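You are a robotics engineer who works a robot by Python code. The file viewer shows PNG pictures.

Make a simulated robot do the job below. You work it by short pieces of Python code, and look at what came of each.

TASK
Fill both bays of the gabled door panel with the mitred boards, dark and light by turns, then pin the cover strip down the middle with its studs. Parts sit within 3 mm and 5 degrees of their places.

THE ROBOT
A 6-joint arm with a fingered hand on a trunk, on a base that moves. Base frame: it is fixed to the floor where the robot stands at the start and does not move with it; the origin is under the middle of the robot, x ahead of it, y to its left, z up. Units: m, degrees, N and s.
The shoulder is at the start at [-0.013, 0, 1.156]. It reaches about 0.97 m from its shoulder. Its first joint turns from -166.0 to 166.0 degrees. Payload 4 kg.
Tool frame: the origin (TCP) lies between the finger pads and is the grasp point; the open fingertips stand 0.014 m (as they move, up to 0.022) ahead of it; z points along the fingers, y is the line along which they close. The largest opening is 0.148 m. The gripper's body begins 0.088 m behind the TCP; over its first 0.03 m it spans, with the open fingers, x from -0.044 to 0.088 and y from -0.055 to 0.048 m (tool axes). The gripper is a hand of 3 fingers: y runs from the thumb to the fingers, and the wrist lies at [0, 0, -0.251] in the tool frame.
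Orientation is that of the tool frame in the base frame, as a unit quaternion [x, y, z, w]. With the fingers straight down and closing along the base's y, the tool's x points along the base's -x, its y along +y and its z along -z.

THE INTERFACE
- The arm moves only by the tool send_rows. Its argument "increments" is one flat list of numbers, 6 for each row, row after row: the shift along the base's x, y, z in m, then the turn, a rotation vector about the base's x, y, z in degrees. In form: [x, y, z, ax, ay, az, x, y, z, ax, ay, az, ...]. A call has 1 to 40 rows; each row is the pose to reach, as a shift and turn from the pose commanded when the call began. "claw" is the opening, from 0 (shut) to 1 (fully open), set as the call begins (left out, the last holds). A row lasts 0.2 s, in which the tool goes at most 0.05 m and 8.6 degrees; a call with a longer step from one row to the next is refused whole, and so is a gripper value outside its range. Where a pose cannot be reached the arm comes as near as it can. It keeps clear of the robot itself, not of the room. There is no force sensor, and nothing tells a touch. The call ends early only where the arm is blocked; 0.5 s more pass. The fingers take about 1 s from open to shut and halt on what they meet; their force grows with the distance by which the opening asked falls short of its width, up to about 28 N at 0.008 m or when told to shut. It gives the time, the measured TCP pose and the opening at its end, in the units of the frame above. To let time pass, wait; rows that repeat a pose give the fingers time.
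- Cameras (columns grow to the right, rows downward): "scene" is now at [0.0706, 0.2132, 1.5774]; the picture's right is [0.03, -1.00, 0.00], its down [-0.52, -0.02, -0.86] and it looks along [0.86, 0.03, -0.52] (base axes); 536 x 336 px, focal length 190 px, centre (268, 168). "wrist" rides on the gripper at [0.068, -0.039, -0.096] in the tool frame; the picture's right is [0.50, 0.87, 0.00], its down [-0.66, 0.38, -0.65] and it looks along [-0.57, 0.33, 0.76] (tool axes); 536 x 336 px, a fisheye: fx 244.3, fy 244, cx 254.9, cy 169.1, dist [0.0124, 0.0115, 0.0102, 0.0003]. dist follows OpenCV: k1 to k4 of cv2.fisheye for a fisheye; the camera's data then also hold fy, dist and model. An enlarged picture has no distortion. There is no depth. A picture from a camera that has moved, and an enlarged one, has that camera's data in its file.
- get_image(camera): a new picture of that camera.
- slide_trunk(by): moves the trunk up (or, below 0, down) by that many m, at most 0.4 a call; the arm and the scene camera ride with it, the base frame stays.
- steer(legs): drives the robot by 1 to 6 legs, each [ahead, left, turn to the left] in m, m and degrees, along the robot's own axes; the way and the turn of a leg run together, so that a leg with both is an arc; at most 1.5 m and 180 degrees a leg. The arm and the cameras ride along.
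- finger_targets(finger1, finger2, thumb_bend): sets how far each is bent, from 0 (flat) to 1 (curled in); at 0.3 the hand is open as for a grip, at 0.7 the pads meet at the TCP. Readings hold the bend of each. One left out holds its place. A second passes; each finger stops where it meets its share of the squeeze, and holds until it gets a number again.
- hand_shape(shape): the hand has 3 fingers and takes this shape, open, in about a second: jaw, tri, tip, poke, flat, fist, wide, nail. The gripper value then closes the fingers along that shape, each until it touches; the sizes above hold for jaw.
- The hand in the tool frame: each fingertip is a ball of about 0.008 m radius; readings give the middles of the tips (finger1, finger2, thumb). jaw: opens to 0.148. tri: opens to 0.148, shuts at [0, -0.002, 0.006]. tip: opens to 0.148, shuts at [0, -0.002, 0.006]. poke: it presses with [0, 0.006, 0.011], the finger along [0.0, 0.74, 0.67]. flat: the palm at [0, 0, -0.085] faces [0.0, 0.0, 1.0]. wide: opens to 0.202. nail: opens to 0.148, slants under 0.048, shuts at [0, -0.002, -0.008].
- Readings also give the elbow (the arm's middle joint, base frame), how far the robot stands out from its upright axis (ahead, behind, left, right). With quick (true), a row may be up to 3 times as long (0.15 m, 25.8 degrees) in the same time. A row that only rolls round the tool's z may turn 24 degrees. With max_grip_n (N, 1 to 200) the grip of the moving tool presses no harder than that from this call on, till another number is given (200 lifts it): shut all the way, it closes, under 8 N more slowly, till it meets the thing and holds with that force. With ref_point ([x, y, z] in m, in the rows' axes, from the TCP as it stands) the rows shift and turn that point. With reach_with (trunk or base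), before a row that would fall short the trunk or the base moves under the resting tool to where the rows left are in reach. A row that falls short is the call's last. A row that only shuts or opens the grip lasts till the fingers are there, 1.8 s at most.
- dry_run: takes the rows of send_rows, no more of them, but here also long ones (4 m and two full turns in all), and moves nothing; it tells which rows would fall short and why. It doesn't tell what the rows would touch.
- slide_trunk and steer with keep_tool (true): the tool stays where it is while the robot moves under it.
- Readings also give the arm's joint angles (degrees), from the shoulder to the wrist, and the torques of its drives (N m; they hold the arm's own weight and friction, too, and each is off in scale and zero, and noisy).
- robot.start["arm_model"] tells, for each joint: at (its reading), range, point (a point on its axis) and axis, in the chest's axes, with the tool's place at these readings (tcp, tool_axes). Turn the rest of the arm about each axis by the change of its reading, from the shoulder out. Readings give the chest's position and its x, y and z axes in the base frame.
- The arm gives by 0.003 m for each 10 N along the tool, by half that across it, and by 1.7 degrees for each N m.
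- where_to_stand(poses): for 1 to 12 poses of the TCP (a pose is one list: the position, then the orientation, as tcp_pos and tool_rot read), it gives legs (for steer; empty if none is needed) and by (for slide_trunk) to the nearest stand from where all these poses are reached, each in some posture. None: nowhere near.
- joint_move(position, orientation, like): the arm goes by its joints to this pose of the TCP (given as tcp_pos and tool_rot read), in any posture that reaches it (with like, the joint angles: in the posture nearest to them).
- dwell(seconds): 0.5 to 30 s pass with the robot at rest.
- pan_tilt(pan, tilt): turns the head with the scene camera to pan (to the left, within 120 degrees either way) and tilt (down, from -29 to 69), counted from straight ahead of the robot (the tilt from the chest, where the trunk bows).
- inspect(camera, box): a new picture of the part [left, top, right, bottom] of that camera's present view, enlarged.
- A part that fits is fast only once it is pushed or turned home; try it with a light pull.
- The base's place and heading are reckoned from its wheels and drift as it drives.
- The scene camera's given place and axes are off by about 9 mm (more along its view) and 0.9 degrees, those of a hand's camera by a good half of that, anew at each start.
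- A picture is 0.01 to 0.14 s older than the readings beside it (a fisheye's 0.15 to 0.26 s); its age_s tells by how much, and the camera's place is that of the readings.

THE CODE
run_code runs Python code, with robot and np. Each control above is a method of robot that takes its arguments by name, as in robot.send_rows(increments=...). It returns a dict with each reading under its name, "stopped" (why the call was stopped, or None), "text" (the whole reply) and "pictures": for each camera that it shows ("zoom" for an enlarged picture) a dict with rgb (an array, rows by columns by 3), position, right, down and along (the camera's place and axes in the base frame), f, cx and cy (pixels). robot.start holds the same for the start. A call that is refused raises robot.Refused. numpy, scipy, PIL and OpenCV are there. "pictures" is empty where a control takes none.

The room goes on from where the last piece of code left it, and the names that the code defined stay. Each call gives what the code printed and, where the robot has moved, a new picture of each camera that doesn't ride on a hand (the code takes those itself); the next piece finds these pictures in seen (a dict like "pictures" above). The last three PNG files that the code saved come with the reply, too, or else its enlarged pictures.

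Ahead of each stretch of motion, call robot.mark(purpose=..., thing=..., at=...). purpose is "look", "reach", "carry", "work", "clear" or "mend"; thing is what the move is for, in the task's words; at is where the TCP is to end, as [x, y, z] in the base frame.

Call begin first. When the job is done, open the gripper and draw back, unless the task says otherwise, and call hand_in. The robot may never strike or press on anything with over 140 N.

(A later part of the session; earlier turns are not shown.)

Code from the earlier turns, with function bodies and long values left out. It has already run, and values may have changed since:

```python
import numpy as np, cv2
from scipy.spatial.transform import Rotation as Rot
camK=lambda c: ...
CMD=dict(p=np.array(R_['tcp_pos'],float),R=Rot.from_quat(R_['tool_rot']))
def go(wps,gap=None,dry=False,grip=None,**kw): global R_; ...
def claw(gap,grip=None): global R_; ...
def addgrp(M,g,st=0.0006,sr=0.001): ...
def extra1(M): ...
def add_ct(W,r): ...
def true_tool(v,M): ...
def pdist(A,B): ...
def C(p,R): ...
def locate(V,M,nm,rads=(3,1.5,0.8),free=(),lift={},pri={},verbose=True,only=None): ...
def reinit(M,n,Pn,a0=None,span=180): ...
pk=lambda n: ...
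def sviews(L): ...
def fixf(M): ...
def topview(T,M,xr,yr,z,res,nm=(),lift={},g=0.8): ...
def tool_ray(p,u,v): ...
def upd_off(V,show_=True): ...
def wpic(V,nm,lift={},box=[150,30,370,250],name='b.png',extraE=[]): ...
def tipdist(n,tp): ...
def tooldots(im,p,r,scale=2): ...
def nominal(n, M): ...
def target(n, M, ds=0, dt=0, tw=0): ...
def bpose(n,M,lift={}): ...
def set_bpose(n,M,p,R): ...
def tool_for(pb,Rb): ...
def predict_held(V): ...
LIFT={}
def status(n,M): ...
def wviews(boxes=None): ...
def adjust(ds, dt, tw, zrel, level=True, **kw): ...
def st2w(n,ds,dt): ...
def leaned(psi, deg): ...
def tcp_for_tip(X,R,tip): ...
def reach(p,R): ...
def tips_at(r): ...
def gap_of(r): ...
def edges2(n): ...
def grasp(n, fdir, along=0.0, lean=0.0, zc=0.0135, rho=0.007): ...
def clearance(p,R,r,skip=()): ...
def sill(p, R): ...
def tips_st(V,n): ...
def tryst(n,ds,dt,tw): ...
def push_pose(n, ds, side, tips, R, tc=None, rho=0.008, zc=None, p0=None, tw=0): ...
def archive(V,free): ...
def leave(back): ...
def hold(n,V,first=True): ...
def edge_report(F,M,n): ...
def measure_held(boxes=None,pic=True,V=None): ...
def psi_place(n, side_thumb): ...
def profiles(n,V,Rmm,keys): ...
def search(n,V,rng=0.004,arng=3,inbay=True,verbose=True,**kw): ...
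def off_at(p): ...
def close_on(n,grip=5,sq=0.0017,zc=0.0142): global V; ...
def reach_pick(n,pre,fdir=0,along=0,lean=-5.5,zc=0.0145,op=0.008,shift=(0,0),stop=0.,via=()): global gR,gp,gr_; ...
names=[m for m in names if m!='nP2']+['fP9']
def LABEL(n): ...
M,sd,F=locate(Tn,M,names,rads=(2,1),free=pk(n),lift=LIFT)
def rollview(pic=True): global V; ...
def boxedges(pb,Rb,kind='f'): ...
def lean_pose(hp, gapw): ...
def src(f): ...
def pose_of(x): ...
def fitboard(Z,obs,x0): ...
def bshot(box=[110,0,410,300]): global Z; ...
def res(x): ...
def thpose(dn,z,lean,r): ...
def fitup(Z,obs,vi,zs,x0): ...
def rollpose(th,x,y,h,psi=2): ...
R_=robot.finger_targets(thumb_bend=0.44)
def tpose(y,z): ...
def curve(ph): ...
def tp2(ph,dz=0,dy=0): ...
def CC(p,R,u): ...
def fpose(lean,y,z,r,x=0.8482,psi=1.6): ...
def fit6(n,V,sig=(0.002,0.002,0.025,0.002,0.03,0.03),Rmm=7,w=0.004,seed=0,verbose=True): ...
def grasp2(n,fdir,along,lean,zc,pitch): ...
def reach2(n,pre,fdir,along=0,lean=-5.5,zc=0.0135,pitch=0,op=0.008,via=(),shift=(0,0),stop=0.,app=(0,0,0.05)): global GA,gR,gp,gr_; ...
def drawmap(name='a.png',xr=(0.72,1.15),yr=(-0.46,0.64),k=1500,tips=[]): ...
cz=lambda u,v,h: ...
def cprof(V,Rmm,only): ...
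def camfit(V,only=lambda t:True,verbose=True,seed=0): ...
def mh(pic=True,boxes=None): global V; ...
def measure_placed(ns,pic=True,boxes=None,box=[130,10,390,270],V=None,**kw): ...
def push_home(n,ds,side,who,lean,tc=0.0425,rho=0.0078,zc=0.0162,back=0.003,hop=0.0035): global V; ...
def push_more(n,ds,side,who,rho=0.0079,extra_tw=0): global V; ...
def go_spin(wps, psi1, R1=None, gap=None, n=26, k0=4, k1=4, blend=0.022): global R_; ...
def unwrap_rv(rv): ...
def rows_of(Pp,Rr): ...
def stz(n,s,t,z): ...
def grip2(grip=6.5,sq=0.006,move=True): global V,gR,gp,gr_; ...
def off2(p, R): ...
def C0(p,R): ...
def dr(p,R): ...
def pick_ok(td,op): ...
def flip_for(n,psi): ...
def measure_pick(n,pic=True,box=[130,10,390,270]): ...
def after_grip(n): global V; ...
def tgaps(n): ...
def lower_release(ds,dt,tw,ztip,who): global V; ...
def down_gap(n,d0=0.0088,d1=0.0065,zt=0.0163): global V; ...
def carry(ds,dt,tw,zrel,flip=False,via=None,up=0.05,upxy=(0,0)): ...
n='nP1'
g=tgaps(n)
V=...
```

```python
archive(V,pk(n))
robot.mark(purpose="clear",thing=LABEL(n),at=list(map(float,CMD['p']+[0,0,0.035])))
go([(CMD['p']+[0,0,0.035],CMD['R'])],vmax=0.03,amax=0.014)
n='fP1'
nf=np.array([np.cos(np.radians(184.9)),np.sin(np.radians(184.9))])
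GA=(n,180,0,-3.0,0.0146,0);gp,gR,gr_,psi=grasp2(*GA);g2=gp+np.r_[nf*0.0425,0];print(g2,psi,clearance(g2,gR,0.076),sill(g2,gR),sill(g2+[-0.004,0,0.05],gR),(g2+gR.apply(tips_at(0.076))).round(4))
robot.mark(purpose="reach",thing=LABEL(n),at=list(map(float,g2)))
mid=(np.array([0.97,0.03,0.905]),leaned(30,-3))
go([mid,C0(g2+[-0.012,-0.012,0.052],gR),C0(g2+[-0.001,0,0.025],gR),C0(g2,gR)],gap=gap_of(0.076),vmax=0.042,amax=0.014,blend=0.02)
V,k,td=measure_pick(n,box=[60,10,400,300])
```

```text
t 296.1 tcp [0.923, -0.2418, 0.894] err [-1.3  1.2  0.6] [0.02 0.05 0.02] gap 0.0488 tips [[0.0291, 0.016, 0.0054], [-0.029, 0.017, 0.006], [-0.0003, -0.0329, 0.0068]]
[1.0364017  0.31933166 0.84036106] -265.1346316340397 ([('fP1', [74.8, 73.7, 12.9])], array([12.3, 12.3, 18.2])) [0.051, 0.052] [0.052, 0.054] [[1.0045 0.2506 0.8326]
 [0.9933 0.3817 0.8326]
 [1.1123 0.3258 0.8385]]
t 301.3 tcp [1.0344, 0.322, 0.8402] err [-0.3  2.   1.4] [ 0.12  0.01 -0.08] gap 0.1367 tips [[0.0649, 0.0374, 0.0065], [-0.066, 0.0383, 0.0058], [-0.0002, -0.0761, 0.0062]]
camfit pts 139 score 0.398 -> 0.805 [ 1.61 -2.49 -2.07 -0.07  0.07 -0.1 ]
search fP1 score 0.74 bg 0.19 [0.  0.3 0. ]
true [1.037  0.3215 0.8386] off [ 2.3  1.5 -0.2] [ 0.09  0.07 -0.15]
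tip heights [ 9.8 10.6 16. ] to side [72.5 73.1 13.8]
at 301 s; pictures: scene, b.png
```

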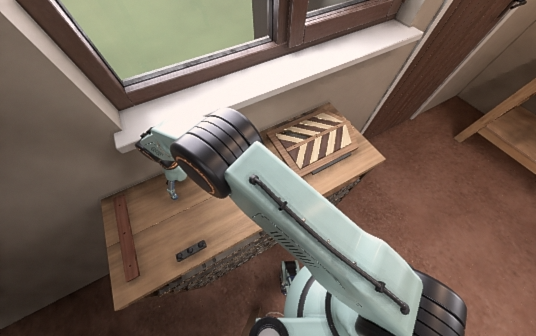

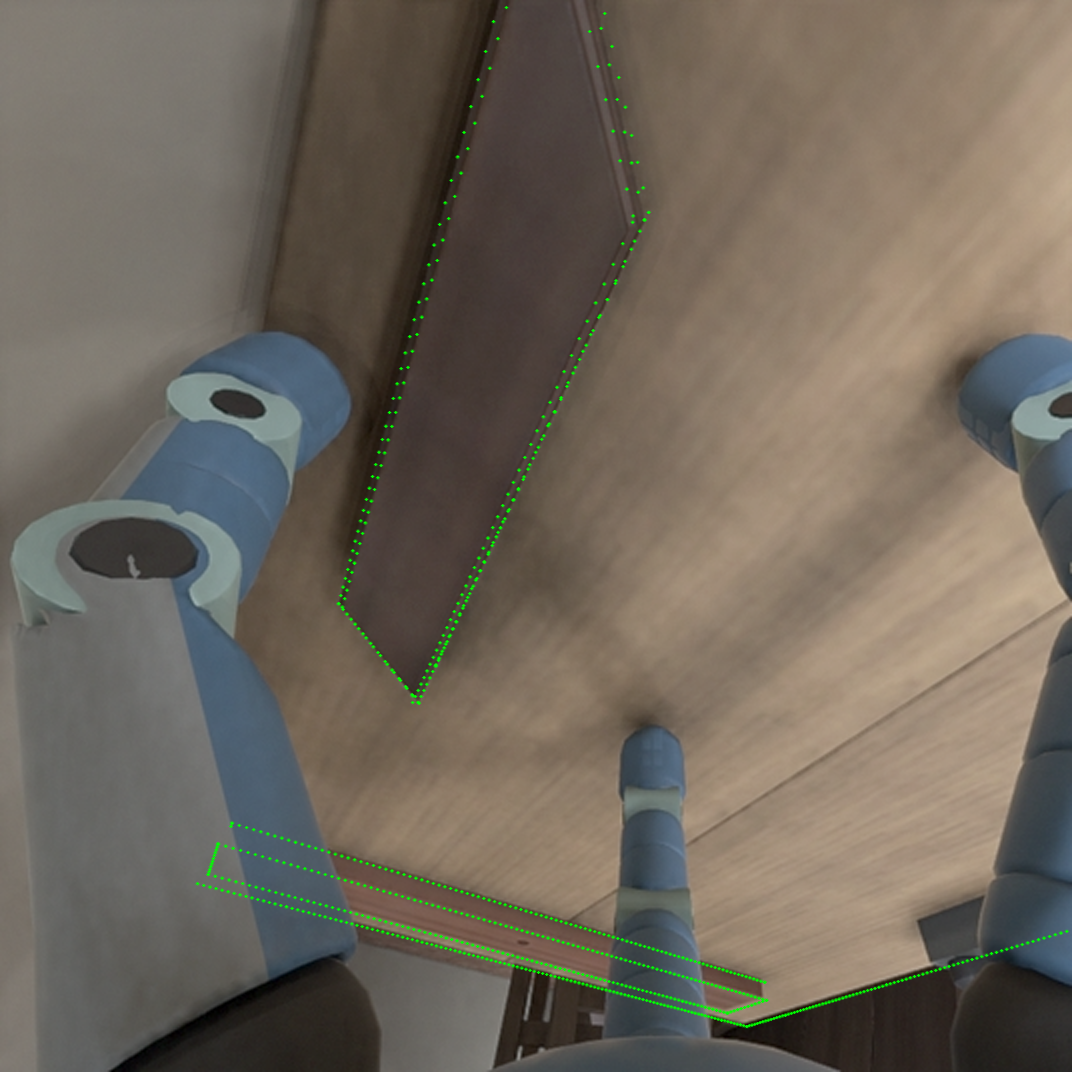

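```python
robot.mark(purpose="reach",thing=LABEL(n),at=list(map(float,g2)))
claw(gap_of(0.0325),grip=5)
pt,Rt=true_tool(V[0],M);th=pt+Rt.apply(R_['fingertips'][2]);d=0.008-tipdist(n,th[None])[0]*1e-3
old=np.array([M[n+'.x'],M[n+'.y']]);M[n+'.x'],M[n+'.y']=old+nf*(0.076-0.0335-0.0138+0.008);print(old,M[n+'.x'],M[n+'.y'])
g0=V[0]['grp'];V=wviews();add_ct(V[0],R_);g=V[0]['grp'];addgrp(M,g)
for k_ in list(M):
    if k_.startswith(g0+'.'):M[g+k_[len(g0):]]=M[k_]
search(n,V,rng=0.005,arng=6,inbay=False);camfit(V)
pt,Rt=upd_off(V);tp=pt+Rt.apply(R_['fingertips']);print('tip heights',((tp[:,2]-M['z0'])*1e3).round(1),'to side',tipdist(n,tp),np.degrees(M[n+'.a']))
wpic(V,names,LIFT,box=[130,10,390,270])
```

```text
t 303.4 tcp [1.0341, 0.3218, 0.8404] err [-0.6  1.8  1.6] [ 0.12  0.01 -0.08] gap 0.0479 tips [[0.0291, 0.016, 0.0052], [-0.0274, 0.0174, 0.0063], [0.0004, -0.0324, 0.0062]]
[1.08588424 0.3236028 ] 1.0493183717255894 0.3204679985490009
search fP1 score 0.57 bg 0.14 [ 0.9 -0.9  6. ]
camfit pts 133 score 0.882 -> 0.928 [ 0.81  1.86 -2.52  0.03 -0.07 -0.04]
true [1.0364 0.3221 0.8384] off [ 1.6  2.2 -0.3] [ 0.13 -0.1  -0.1 ]
tip heights [12.  10.9 13.7] to side [18.3 13.5  5.7] -33.98463163403973
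at 303 s; pictures: scene, b.png
```

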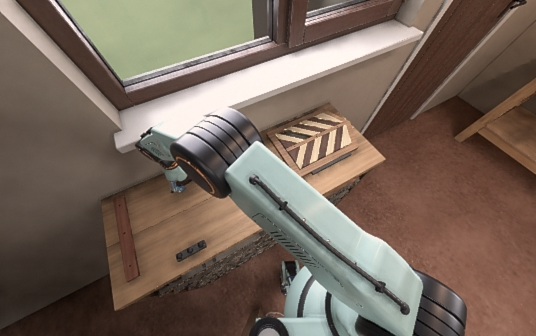

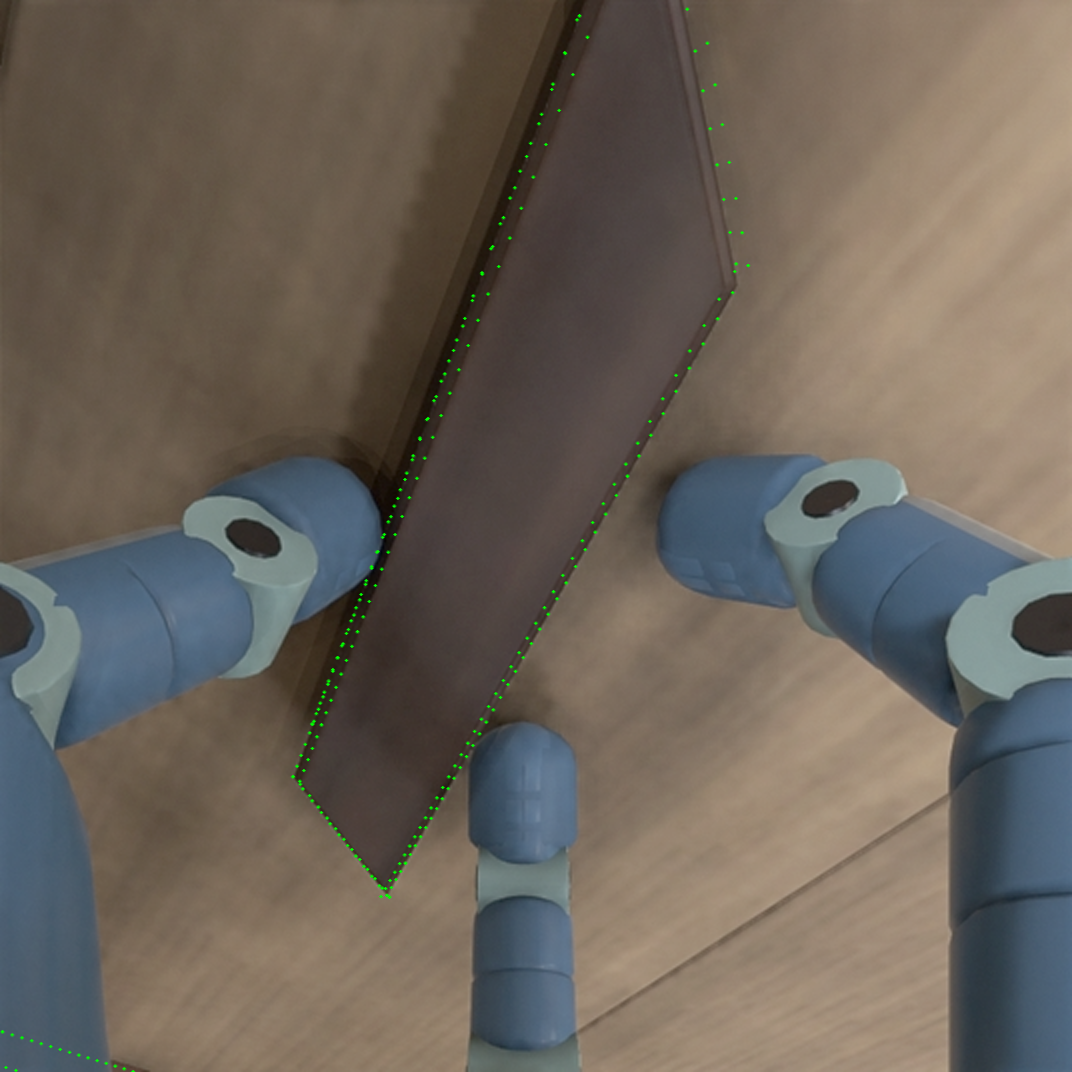

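```python
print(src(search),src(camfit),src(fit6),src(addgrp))
for i in range(2):
    search(n,V,rng=0.003,arng=3,inbay=False);camfit(V)
pt,Rt=upd_off(V);tp=pt+Rt.apply(R_['fingertips']);print('tip heights',((tp[:,2]-M['z0'])*1e3).round(1),'to side',tipdist(n,tp),np.degrees(M[n+'.a']))
wpic(V,names,LIFT,box=[130,10,390,270])
```

```text
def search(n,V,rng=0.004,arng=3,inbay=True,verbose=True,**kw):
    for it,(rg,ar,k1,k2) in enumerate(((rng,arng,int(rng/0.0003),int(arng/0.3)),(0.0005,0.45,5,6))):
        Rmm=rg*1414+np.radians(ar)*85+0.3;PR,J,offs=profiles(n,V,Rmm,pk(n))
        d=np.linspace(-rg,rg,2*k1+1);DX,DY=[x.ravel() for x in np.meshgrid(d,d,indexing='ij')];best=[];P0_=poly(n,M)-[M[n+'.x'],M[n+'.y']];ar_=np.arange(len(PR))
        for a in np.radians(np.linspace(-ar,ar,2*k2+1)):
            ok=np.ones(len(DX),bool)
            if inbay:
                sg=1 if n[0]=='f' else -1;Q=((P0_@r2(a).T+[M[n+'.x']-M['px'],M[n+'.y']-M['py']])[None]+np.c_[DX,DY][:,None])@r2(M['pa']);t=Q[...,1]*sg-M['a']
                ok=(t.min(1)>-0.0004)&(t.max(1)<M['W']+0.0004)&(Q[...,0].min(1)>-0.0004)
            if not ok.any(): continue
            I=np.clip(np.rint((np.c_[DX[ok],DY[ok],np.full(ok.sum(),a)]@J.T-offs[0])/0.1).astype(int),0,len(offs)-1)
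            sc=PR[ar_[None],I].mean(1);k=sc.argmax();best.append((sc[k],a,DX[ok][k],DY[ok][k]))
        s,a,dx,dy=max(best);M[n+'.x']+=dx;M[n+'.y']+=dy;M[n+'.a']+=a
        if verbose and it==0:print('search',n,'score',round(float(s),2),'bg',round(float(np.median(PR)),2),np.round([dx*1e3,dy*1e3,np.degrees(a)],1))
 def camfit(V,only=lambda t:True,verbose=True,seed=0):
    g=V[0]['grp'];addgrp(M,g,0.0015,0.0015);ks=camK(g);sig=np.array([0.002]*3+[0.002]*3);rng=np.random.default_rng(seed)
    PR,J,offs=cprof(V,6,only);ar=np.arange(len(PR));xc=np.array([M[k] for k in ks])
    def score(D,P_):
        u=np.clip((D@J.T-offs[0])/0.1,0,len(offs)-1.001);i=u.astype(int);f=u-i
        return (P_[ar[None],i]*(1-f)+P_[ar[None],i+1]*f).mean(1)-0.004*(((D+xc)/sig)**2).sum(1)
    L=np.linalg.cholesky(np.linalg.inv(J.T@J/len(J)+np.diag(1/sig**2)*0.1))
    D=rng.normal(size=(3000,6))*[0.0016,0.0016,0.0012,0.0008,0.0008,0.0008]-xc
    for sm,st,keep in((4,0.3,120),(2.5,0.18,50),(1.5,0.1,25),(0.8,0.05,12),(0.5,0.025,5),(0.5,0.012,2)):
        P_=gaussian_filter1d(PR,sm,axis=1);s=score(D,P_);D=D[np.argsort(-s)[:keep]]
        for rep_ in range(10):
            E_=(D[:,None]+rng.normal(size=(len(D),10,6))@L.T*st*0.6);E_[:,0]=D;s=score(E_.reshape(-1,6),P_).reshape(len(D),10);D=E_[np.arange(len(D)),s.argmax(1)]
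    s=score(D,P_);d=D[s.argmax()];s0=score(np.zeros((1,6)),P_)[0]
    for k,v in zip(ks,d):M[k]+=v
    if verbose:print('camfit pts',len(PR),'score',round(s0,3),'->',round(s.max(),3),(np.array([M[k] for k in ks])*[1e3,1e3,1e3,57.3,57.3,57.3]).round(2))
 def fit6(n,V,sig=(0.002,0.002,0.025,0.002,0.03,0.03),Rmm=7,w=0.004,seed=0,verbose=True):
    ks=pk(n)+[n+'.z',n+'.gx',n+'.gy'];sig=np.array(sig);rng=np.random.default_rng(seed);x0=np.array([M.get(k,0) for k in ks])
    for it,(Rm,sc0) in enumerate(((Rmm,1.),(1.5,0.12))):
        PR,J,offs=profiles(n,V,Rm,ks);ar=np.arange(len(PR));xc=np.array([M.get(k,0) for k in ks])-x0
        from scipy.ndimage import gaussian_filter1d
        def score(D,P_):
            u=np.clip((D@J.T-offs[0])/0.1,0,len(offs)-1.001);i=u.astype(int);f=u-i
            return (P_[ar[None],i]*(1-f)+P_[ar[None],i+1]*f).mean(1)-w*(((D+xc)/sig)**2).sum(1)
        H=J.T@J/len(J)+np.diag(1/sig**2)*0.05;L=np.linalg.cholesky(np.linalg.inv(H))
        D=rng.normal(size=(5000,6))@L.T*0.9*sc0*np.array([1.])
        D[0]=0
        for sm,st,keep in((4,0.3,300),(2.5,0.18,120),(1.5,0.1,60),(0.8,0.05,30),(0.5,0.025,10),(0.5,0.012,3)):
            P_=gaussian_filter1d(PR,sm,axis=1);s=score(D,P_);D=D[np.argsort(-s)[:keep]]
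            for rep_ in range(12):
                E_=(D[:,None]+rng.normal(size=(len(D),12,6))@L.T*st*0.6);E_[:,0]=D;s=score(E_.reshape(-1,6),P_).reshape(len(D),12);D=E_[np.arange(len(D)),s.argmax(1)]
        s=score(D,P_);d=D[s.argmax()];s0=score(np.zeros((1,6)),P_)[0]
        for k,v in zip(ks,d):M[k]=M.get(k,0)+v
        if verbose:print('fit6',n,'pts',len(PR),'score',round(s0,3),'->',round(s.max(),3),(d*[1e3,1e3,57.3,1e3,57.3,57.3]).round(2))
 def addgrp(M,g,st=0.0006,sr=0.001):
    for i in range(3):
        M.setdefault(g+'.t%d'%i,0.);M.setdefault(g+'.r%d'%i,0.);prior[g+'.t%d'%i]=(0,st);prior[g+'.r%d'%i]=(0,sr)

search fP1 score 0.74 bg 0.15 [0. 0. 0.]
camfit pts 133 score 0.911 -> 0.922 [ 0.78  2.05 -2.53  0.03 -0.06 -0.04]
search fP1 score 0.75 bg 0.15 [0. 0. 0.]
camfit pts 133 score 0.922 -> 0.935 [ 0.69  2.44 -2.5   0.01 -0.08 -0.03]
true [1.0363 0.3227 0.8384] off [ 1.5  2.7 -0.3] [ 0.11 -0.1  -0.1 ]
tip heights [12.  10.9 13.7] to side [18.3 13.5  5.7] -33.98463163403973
at 303 s; pictures: b.png
```

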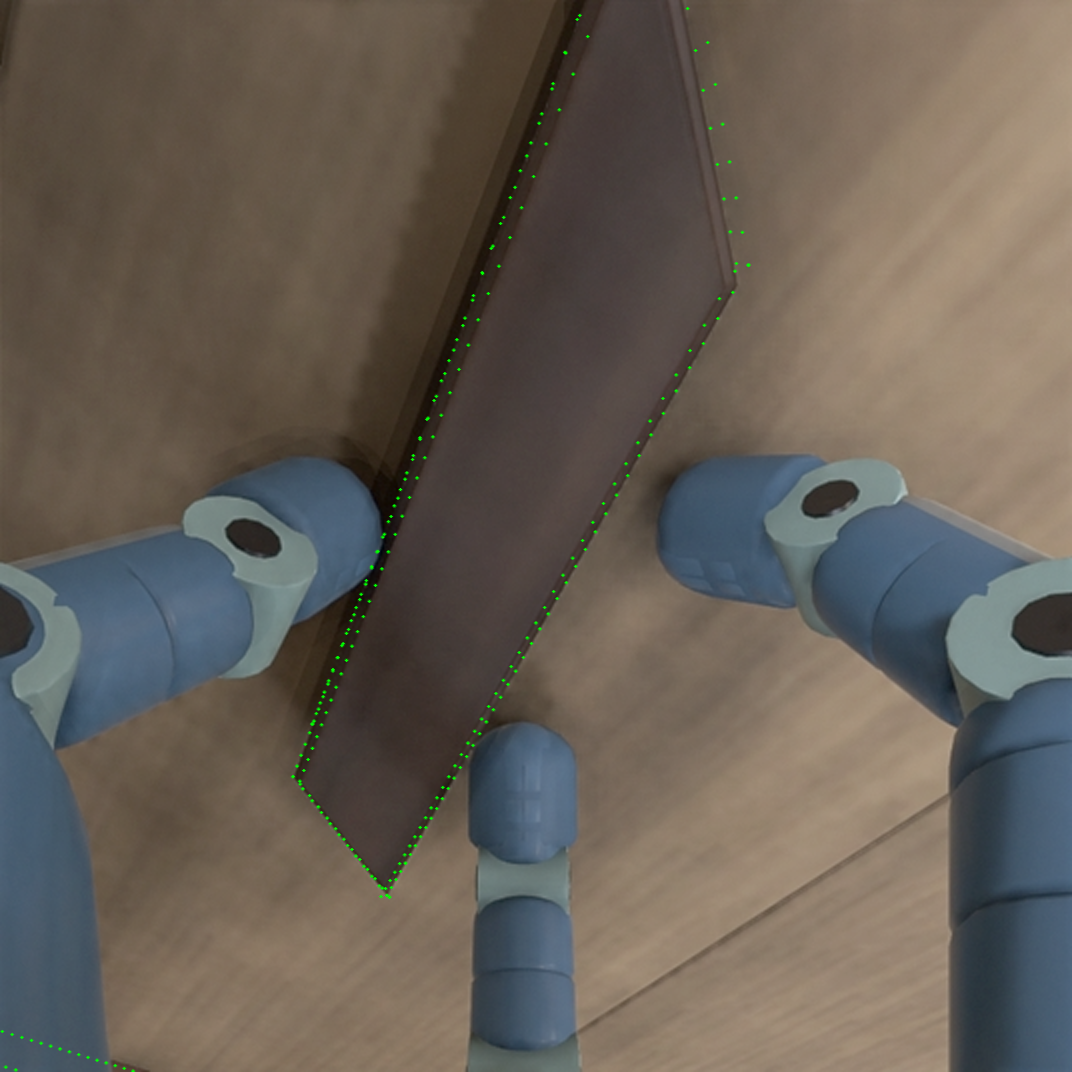

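```python
g=V[0]['grp'];sav={k_:M[k_] for k_ in camK(g)+pk(n)}
res=[]
for tz in(-0.001,0.0005,0.002,0.0035):
    M.update(sav)
    for k_ in camK(g):M[k_]=0.
    M[g+'.t0']=0.001;M[g+'.t2']=tz
    for k_ in('.z','.gx','.gy'):M[n+k_]=0
    search(n,V,rng=0.005,arng=3,inbay=False)
    pt,Rt=true_tool(V[0],M);tp=pt+Rt.apply(R_['fingertips']);print(tz,'tip heights',((tp[:,2]-M['z0'])*1e3).round(1),'to side',tipdist(n,tp),np.degrees(M[n+'.a']))
    res.append({k_:M[k_] for k_ in camK(g)+pk(n)})
M.update(res[1]);wpic(V,names,LIFT,box=[130,10,390,270],name='a.png')
M.update(res[2]);wpic(V,names,LIFT,box=[130,10,390,270])
```

```text
search fP1 score 0.68 bg 0.15 [-0.6 -0.3  0. ]
-0.001 tip heights [13.5 12.5 15.1] to side [17.9 13.2  6.1] -33.98463163403973
search fP1 score 0.59 bg 0.15 [-0.9  1.6  0.3]
0.0005 tip heights [15.  14.  16.6] to side [18.1 13.   6. ] -33.60963163403973
search fP1 score 0.53 bg 0.15 [-3.4  4.4  0. ]
0.002 tip heights [16.5 15.5 18.1] to side [16.1 11.2  8. ] -33.90963163403973
search fP1 score 0.53 bg 0.15 [-2.2  0.3  0. ]
0.0035 tip heights [18.  17.  19.6] to side [16.6 11.8  7.4] -33.98463163403973
at 303 s; pictures: a.png, b.png
```

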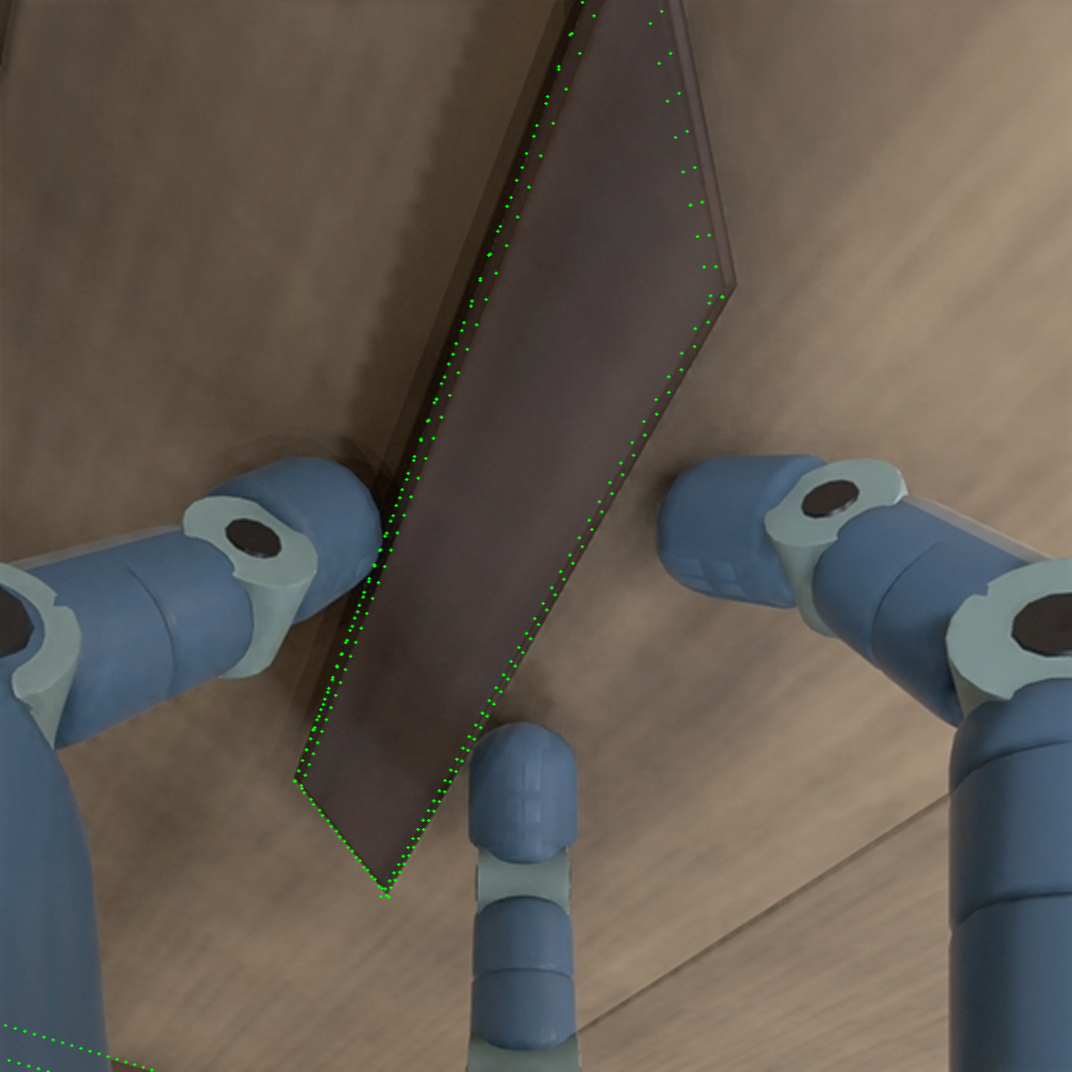

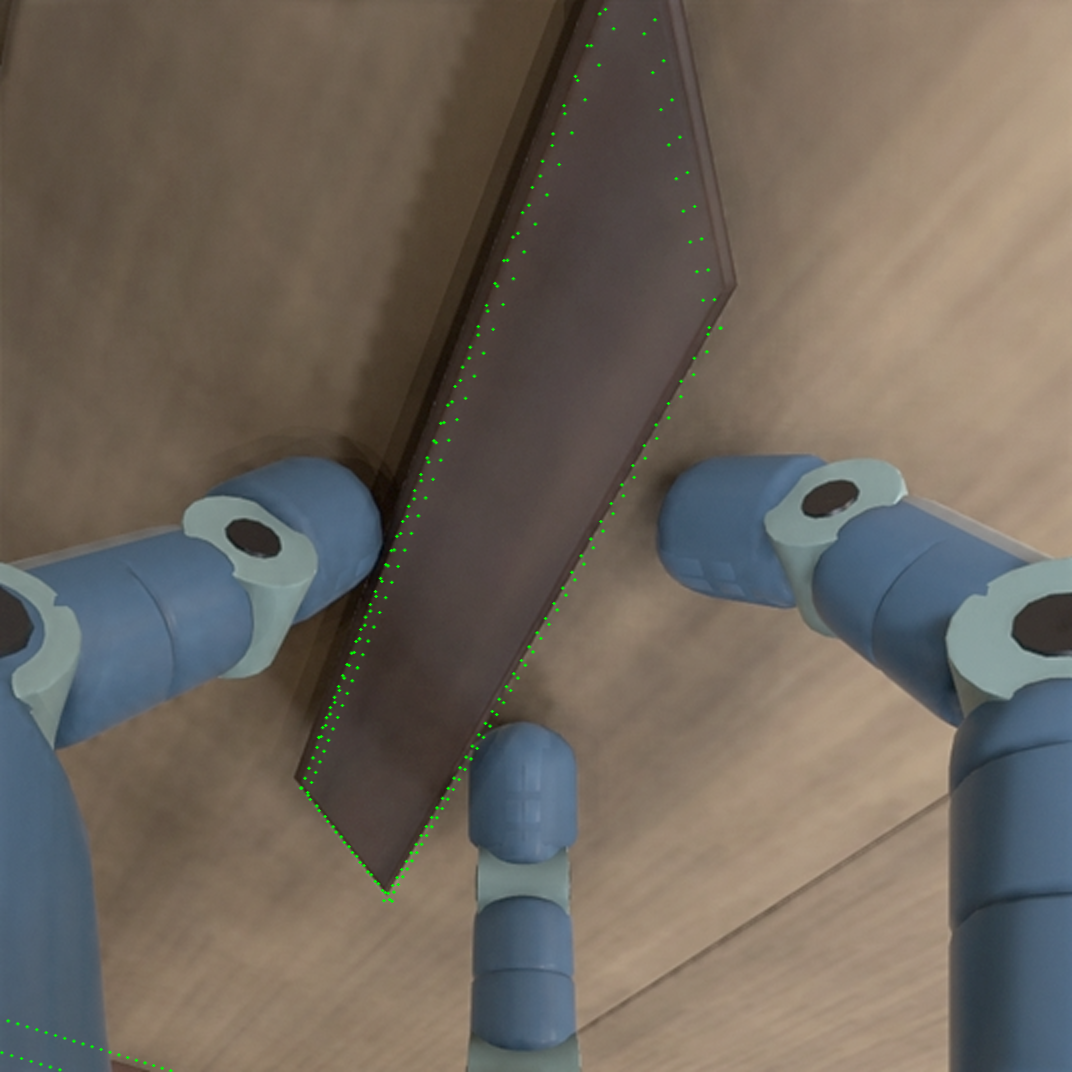

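```python
M.update(res[0]);M[g+'.t2']=-0.0012;search(n,V,rng=0.002,arng=1,inbay=False);pt,Rt=upd_off(V)
Rz=Rot.from_euler('z',5.5,degrees=True);thb=Rt.apply(R_['fingertips'][2])
GA=(n,186,0,-3.0,0.0146,0);gp,gR,gr_,psi=grasp2(*GA);ax=gR.apply([1,0,0]);print('along offset',(gp-pt)@ax,(gp-pt).round(4))
d=thb-Rz.apply(thb);print(d,(gp-pt-d)@ax)
d=d+ax*((gp-pt-d)@ax)*0.5;d[2]=0.0004;print(d,sill(pt+d,Rz*Rt))
go([(CMD['p']+d,Rz*CMD['R'])],gap=gap_of(gr_-0.006),grip=6.5,vmax=0.006,amax=0.012)
claw(gap_of(gr_-0.006),grip=6.5)
M[n+'.x']+=nf[0]*0.006;M[n+'.y']+=nf[1]*0.006
after_grip(n)
```

```text
search fP1 score 0.68 bg 0.19 [0. 0. 0.]
true [1.0364 0.3202 0.8398] off [1.7 0.2 1. ] [ 0.1  -0.03 -0.07]
along offset 0.0034685675686942597 [ 0.0063 -0.0023  0.0006]
[ 0.00037473 -0.0031139   0.        ] 0.00034135682621443255
[ 0.000408  -0.0032813  0.0004   ] [0.05, 0.052]
t 304.3 tcp [1.0347, 0.318, 0.84] err [-0.4  1.3  0.8] [ 0.14  0.   -0.13] gap 0.0347 tips [[0.0199, 0.0138, 0.0059], [-0.0182, 0.013, 0.005], [0.0006, -0.027, 0.0058]]
t 304.6 tcp [1.0348, 0.318, 0.8401] err [-0.3  1.3  0.9] [ 0.14  0.   -0.13] gap 0.0335 tips [[0.0177, 0.0128, 0.0046], [-0.0174, 0.0129, 0.0035], [0.0006, -0.027, 0.0058]]
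fit6 fP1 pts 341 score 0.399 -> 0.735 [ 0.61 -1.12 -1.48  0.9   0.55  0.14]
fit6 fP1 pts 340 score 0.746 -> 0.745 [-0.01 -0.01  0.01 -0.03  0.   -0.02]
true [1.0368 0.3169 0.8402] off [1.7 0.2 1. ] [ 0.25  0.03 -0.16]
tip heights [14.5 15.7 15.4] to side [6.4 6.8 6.1] z 0.9
in hand [ 0.7 -6.6 19.3] [  -1.91    1.56 -135.45]
at 305 s; pictures: scene, a.png
```

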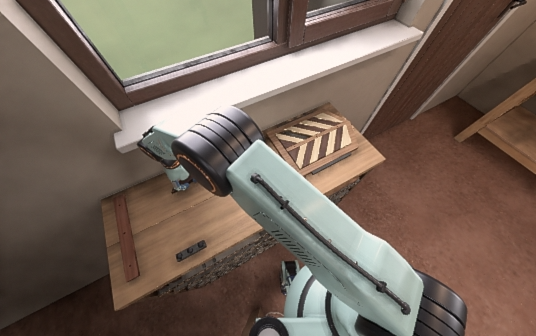

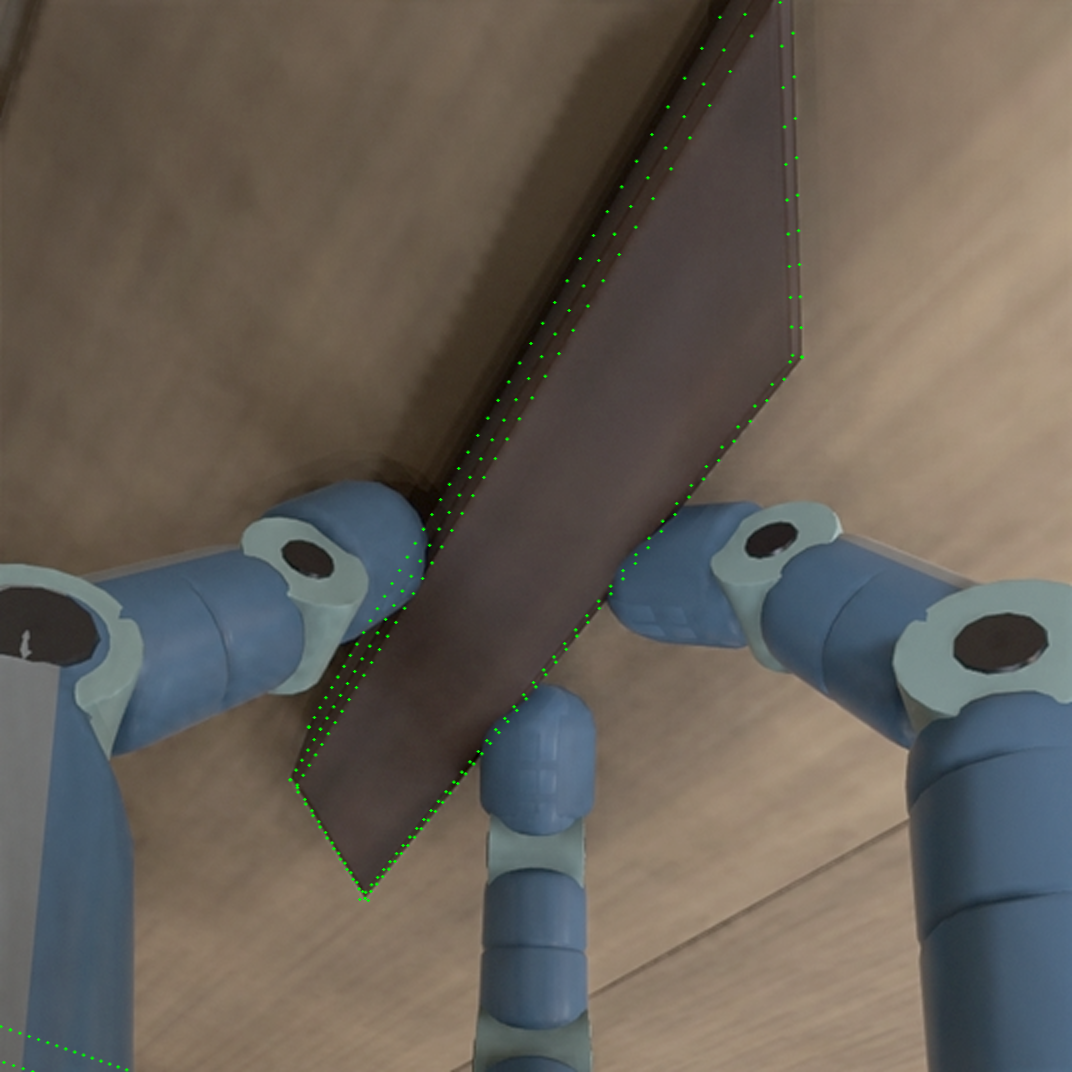

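```python
fl=flip_for(n,46);print(fl)
carry(0.0003,0.0,0.5,0.0215,flip=fl,up=0.048,upxy=(-0.008,0))
st=mh()
```

```text
False
to [ 1.0244 -0.1621  0.8707] 46.9 sill [0.066, 0.067] [0.065, 0.066]
t 308.2 tcp [1.0262, -0.1636, 0.8702] err [ 0.8 -2.   1.1] [ 0.28  0.17 -0.  ] gap 0.0335 tips [[0.0172, 0.0131, 0.0038], [-0.016, 0.0129, 0.0038], [0.0006, -0.027, 0.0058]]
camfit pts 792 score 0.577 -> 0.695 [-0.77 -1.05  0.8  -0.05 -0.08 -0.04]
fit6 fP1 pts 343 score 0.311 -> 0.693 [ 0.33 -0.43  0.31 -0.17 -0.21 -0.8 ]
fit6 fP1 pts 342 score 0.703 -> 0.703 [0. 0. 0. 0. 0. 0.]
true [ 1.0244 -0.1639  0.8707] off [-1.  -2.3  1.6] [ 0.3   0.07 -0.  ]
in hand [ 0.8 -7.1 19.5] [  -2.13    0.78 -135.12]
fP1 ds 2.44 dt 0.24 twist 0.81 | gap stile 0.96 outer 0.48 | above floor 21.31 slope s 0.49 t -0.28 | to fZ0 (in,out) [3.93 2.75] | to fP4 (in,out) [-0.65  0.53]
tips s [74.5 50.8 90.5] t [21.3 44.6 61.7] over floor [36.1 36.4 35.8]
at 308 s; pictures: scene, b.png
```

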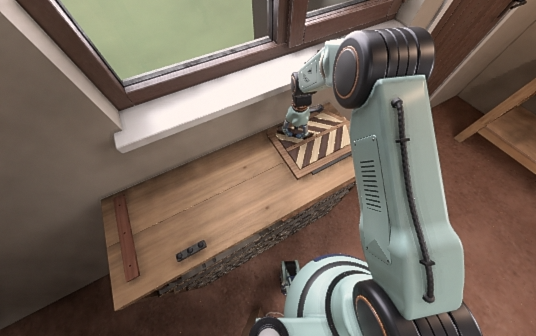

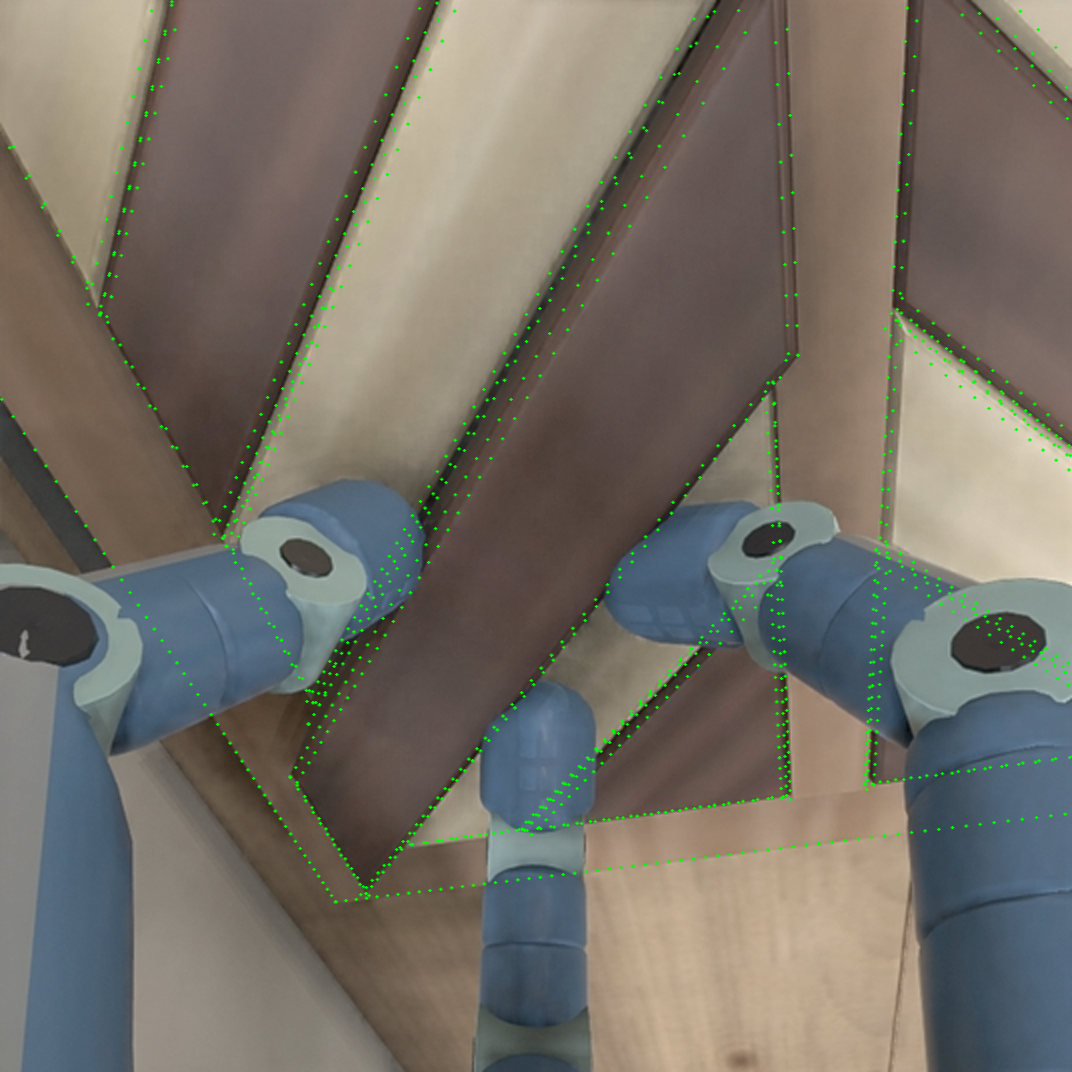

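```python
adjust(0.0008,0.0,0.7,0.0187,level=False)
st=mh(pic=False)
```

```text
move [-0.26  1.64 -2.61] [-0.   -0.   -0.11]
t 308.9 tcp [1.0253, -0.1592, 0.8673] err [0.2 0.7 0.8] [0.18 0.12 0.21] gap 0.0329 tips [[0.0187, 0.0129, 0.0044], [-0.016, 0.0129, 0.0038], [0.0006, -0.027, 0.0058]]
camfit pts 759 score 0.311 -> 0.686 [-0.82 -2.88  2.2  -0.08 -0.   -0.05]
fit6 fP1 pts 346 score 0.687 -> 0.687 [0. 0. 0. 0. 0. 0.]
fit6 fP1 pts 346 score 0.687 -> 0.687 [0. 0. 0. 0. 0. 0.]
true [ 1.0243 -0.1623  0.8686] off [-0.8 -2.4  2.1] [ 0.2  -0.    0.12]
in hand [ 0.8 -7.1 19.5] [  -2.13    0.78 -135.12]
fP1 ds 0.86 dt 0.27 twist 0.81 | gap stile 0.99 outer 0.46 | above floor 19.23 slope s 0.59 t -0.21 | to fZ0 (in,out) [2.85 1.65] | to fP4 (in,out) [0.43 1.63]
tips s [74.2 49.2 88.9] t [20.5 44.6 61.7] over floor [33.4 34.2 33.7]
at 309 s; pictures: scene, 1698_zoom.png, 1699_zoom.png, 1700_zoom.png
```

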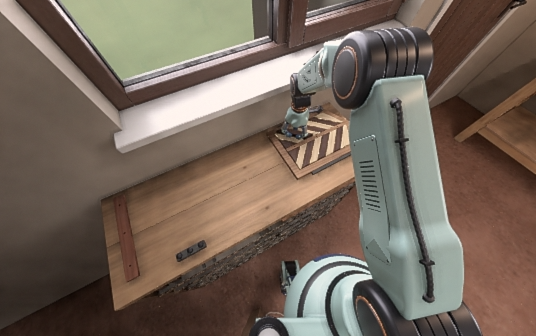

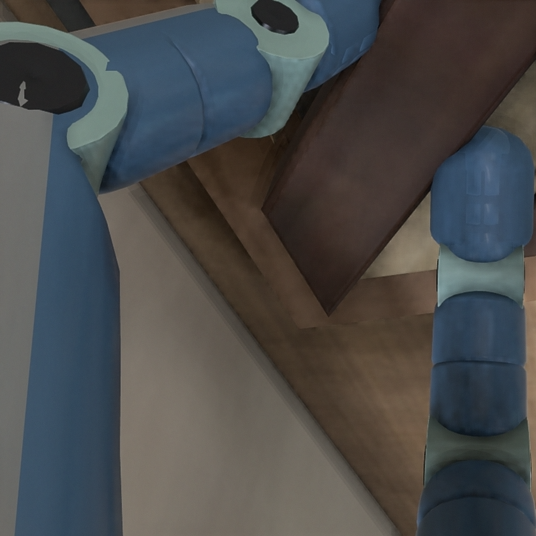

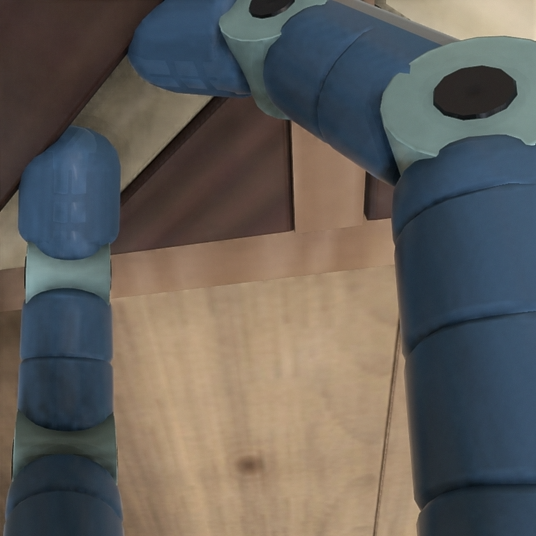

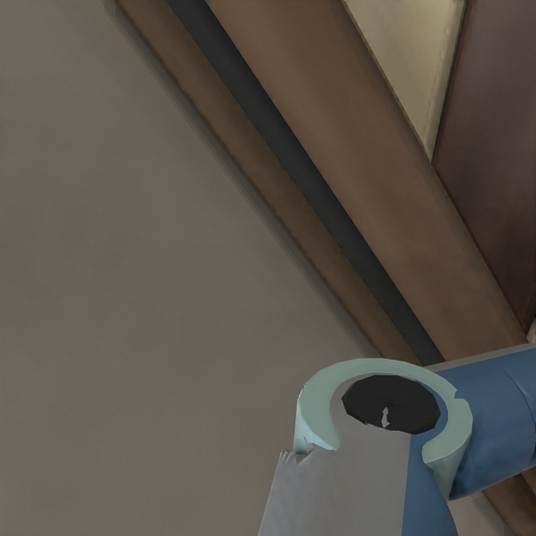

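```python
adjust(0.0005,-0.0001,0.8,0.0128,level=False)
st=mh()
```

```text
move [-0.37  0.36 -6.44] [-0.   -0.   -0.01]
t 309.7 tcp [1.0243, -0.1597, 0.8618] err [-0.4 -0.1  1.7] [0.22 0.02 0.23] gap 0.0329 tips [[0.0187, 0.0129, 0.0044], [-0.0162, 0.0116, 0.0039], [0.0006, -0.027, 0.0058]]
camfit pts 741 score 0.274 -> 0.705 [-2.2  -1.38  0.33 -0.07 -0.01 -0.04]
fit6 fP1 pts 336 score 0.572 -> 0.659 [ 0.27  0.03 -0.27  0.02  0.42  0.29]
fit6 fP1 pts 335 score 0.667 -> 0.667 [0. 0. 0. 0. 0. 0.]
true [ 1.0241 -0.1617  0.8626] off [-0.6 -2.1  2.5] [ 0.17 -0.01  0.05]
in hand [ 0.6 -7.3 19.5] [  -1.7     1.05 -135.39]
fP1 ds 0.24 dt 0.36 twist 0.47 | gap stile 0.92 outer 0.19 | above floor 13.24 slope s 0.34 t 0.22 | to fZ0 (in,out) [2.15 1.75] | to fP4 (in,out) [1.29 1.69]
tips s [73.5 49.4 88.3] t [20.3 45.5 61.5] over floor [27.4 28.2 27.7]
at 310 s; pictures: scene, b.png
```

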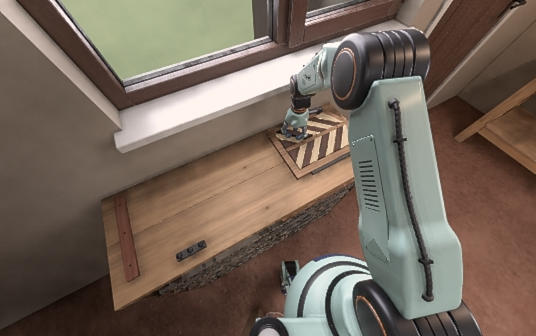

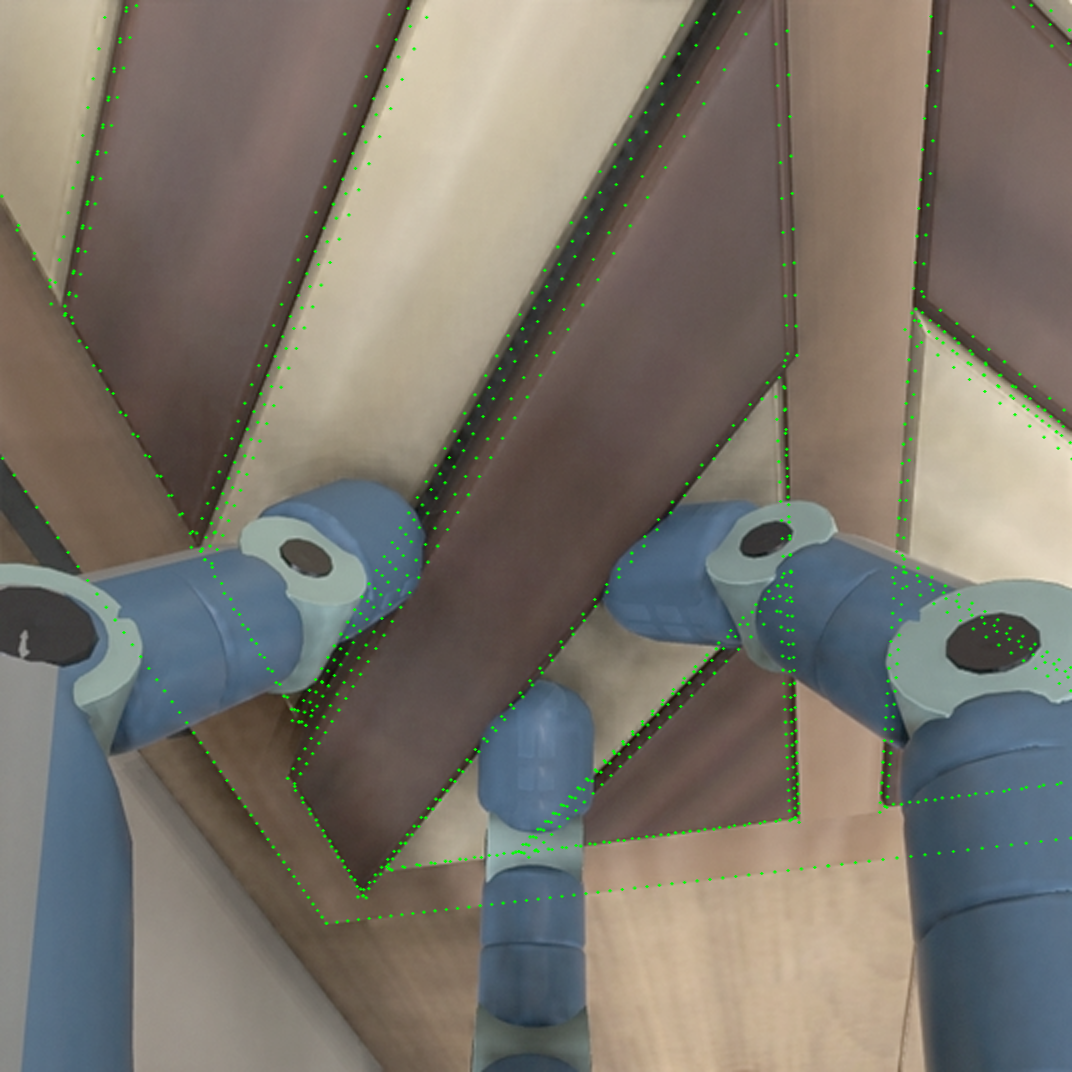

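```python
claw(gap_of(0.032));V=measure_placed([n],rng=0.003,arng=2);tips_st(V,n)
```

```text
t 311.0 tcp [1.0249, -0.1596, 0.8626] err [ 0.2 -0.   2.5] [0.28 0.17 0.23] gap 0.0513 tips [[0.0291, 0.0163, 0.0052], [-0.0298, 0.0166, 0.0049], [-0.0003, -0.033, 0.0056]]
camfit pts 808 score 0.419 -> 0.708 [-1.69 -1.13  0.65 -0.1  -0.06 -0.1 ]
search fP1 score 0.53 bg 0.2 [-0.3 -0.6  0. ]
fP1 ds 0.83 dt 0.05 twist 0.25 | gap stile 0.50 outer 0.39 | above floor -0.00 slope s 0.00 t 0.00 | to fZ0 (in,out) [2.14 2.26] | to fP4 (in,out) [1.4  1.28]
true [ 1.0243 -0.1614  0.8632] off [-0.4 -1.8  3.1] [0.21 0.01 0.14]
tips s [78.4 35.9 91.6] t [10.8 51.5 66.6] over floor [26.9 27.6 28.7]
at 311 s; pictures: scene, b.png
```

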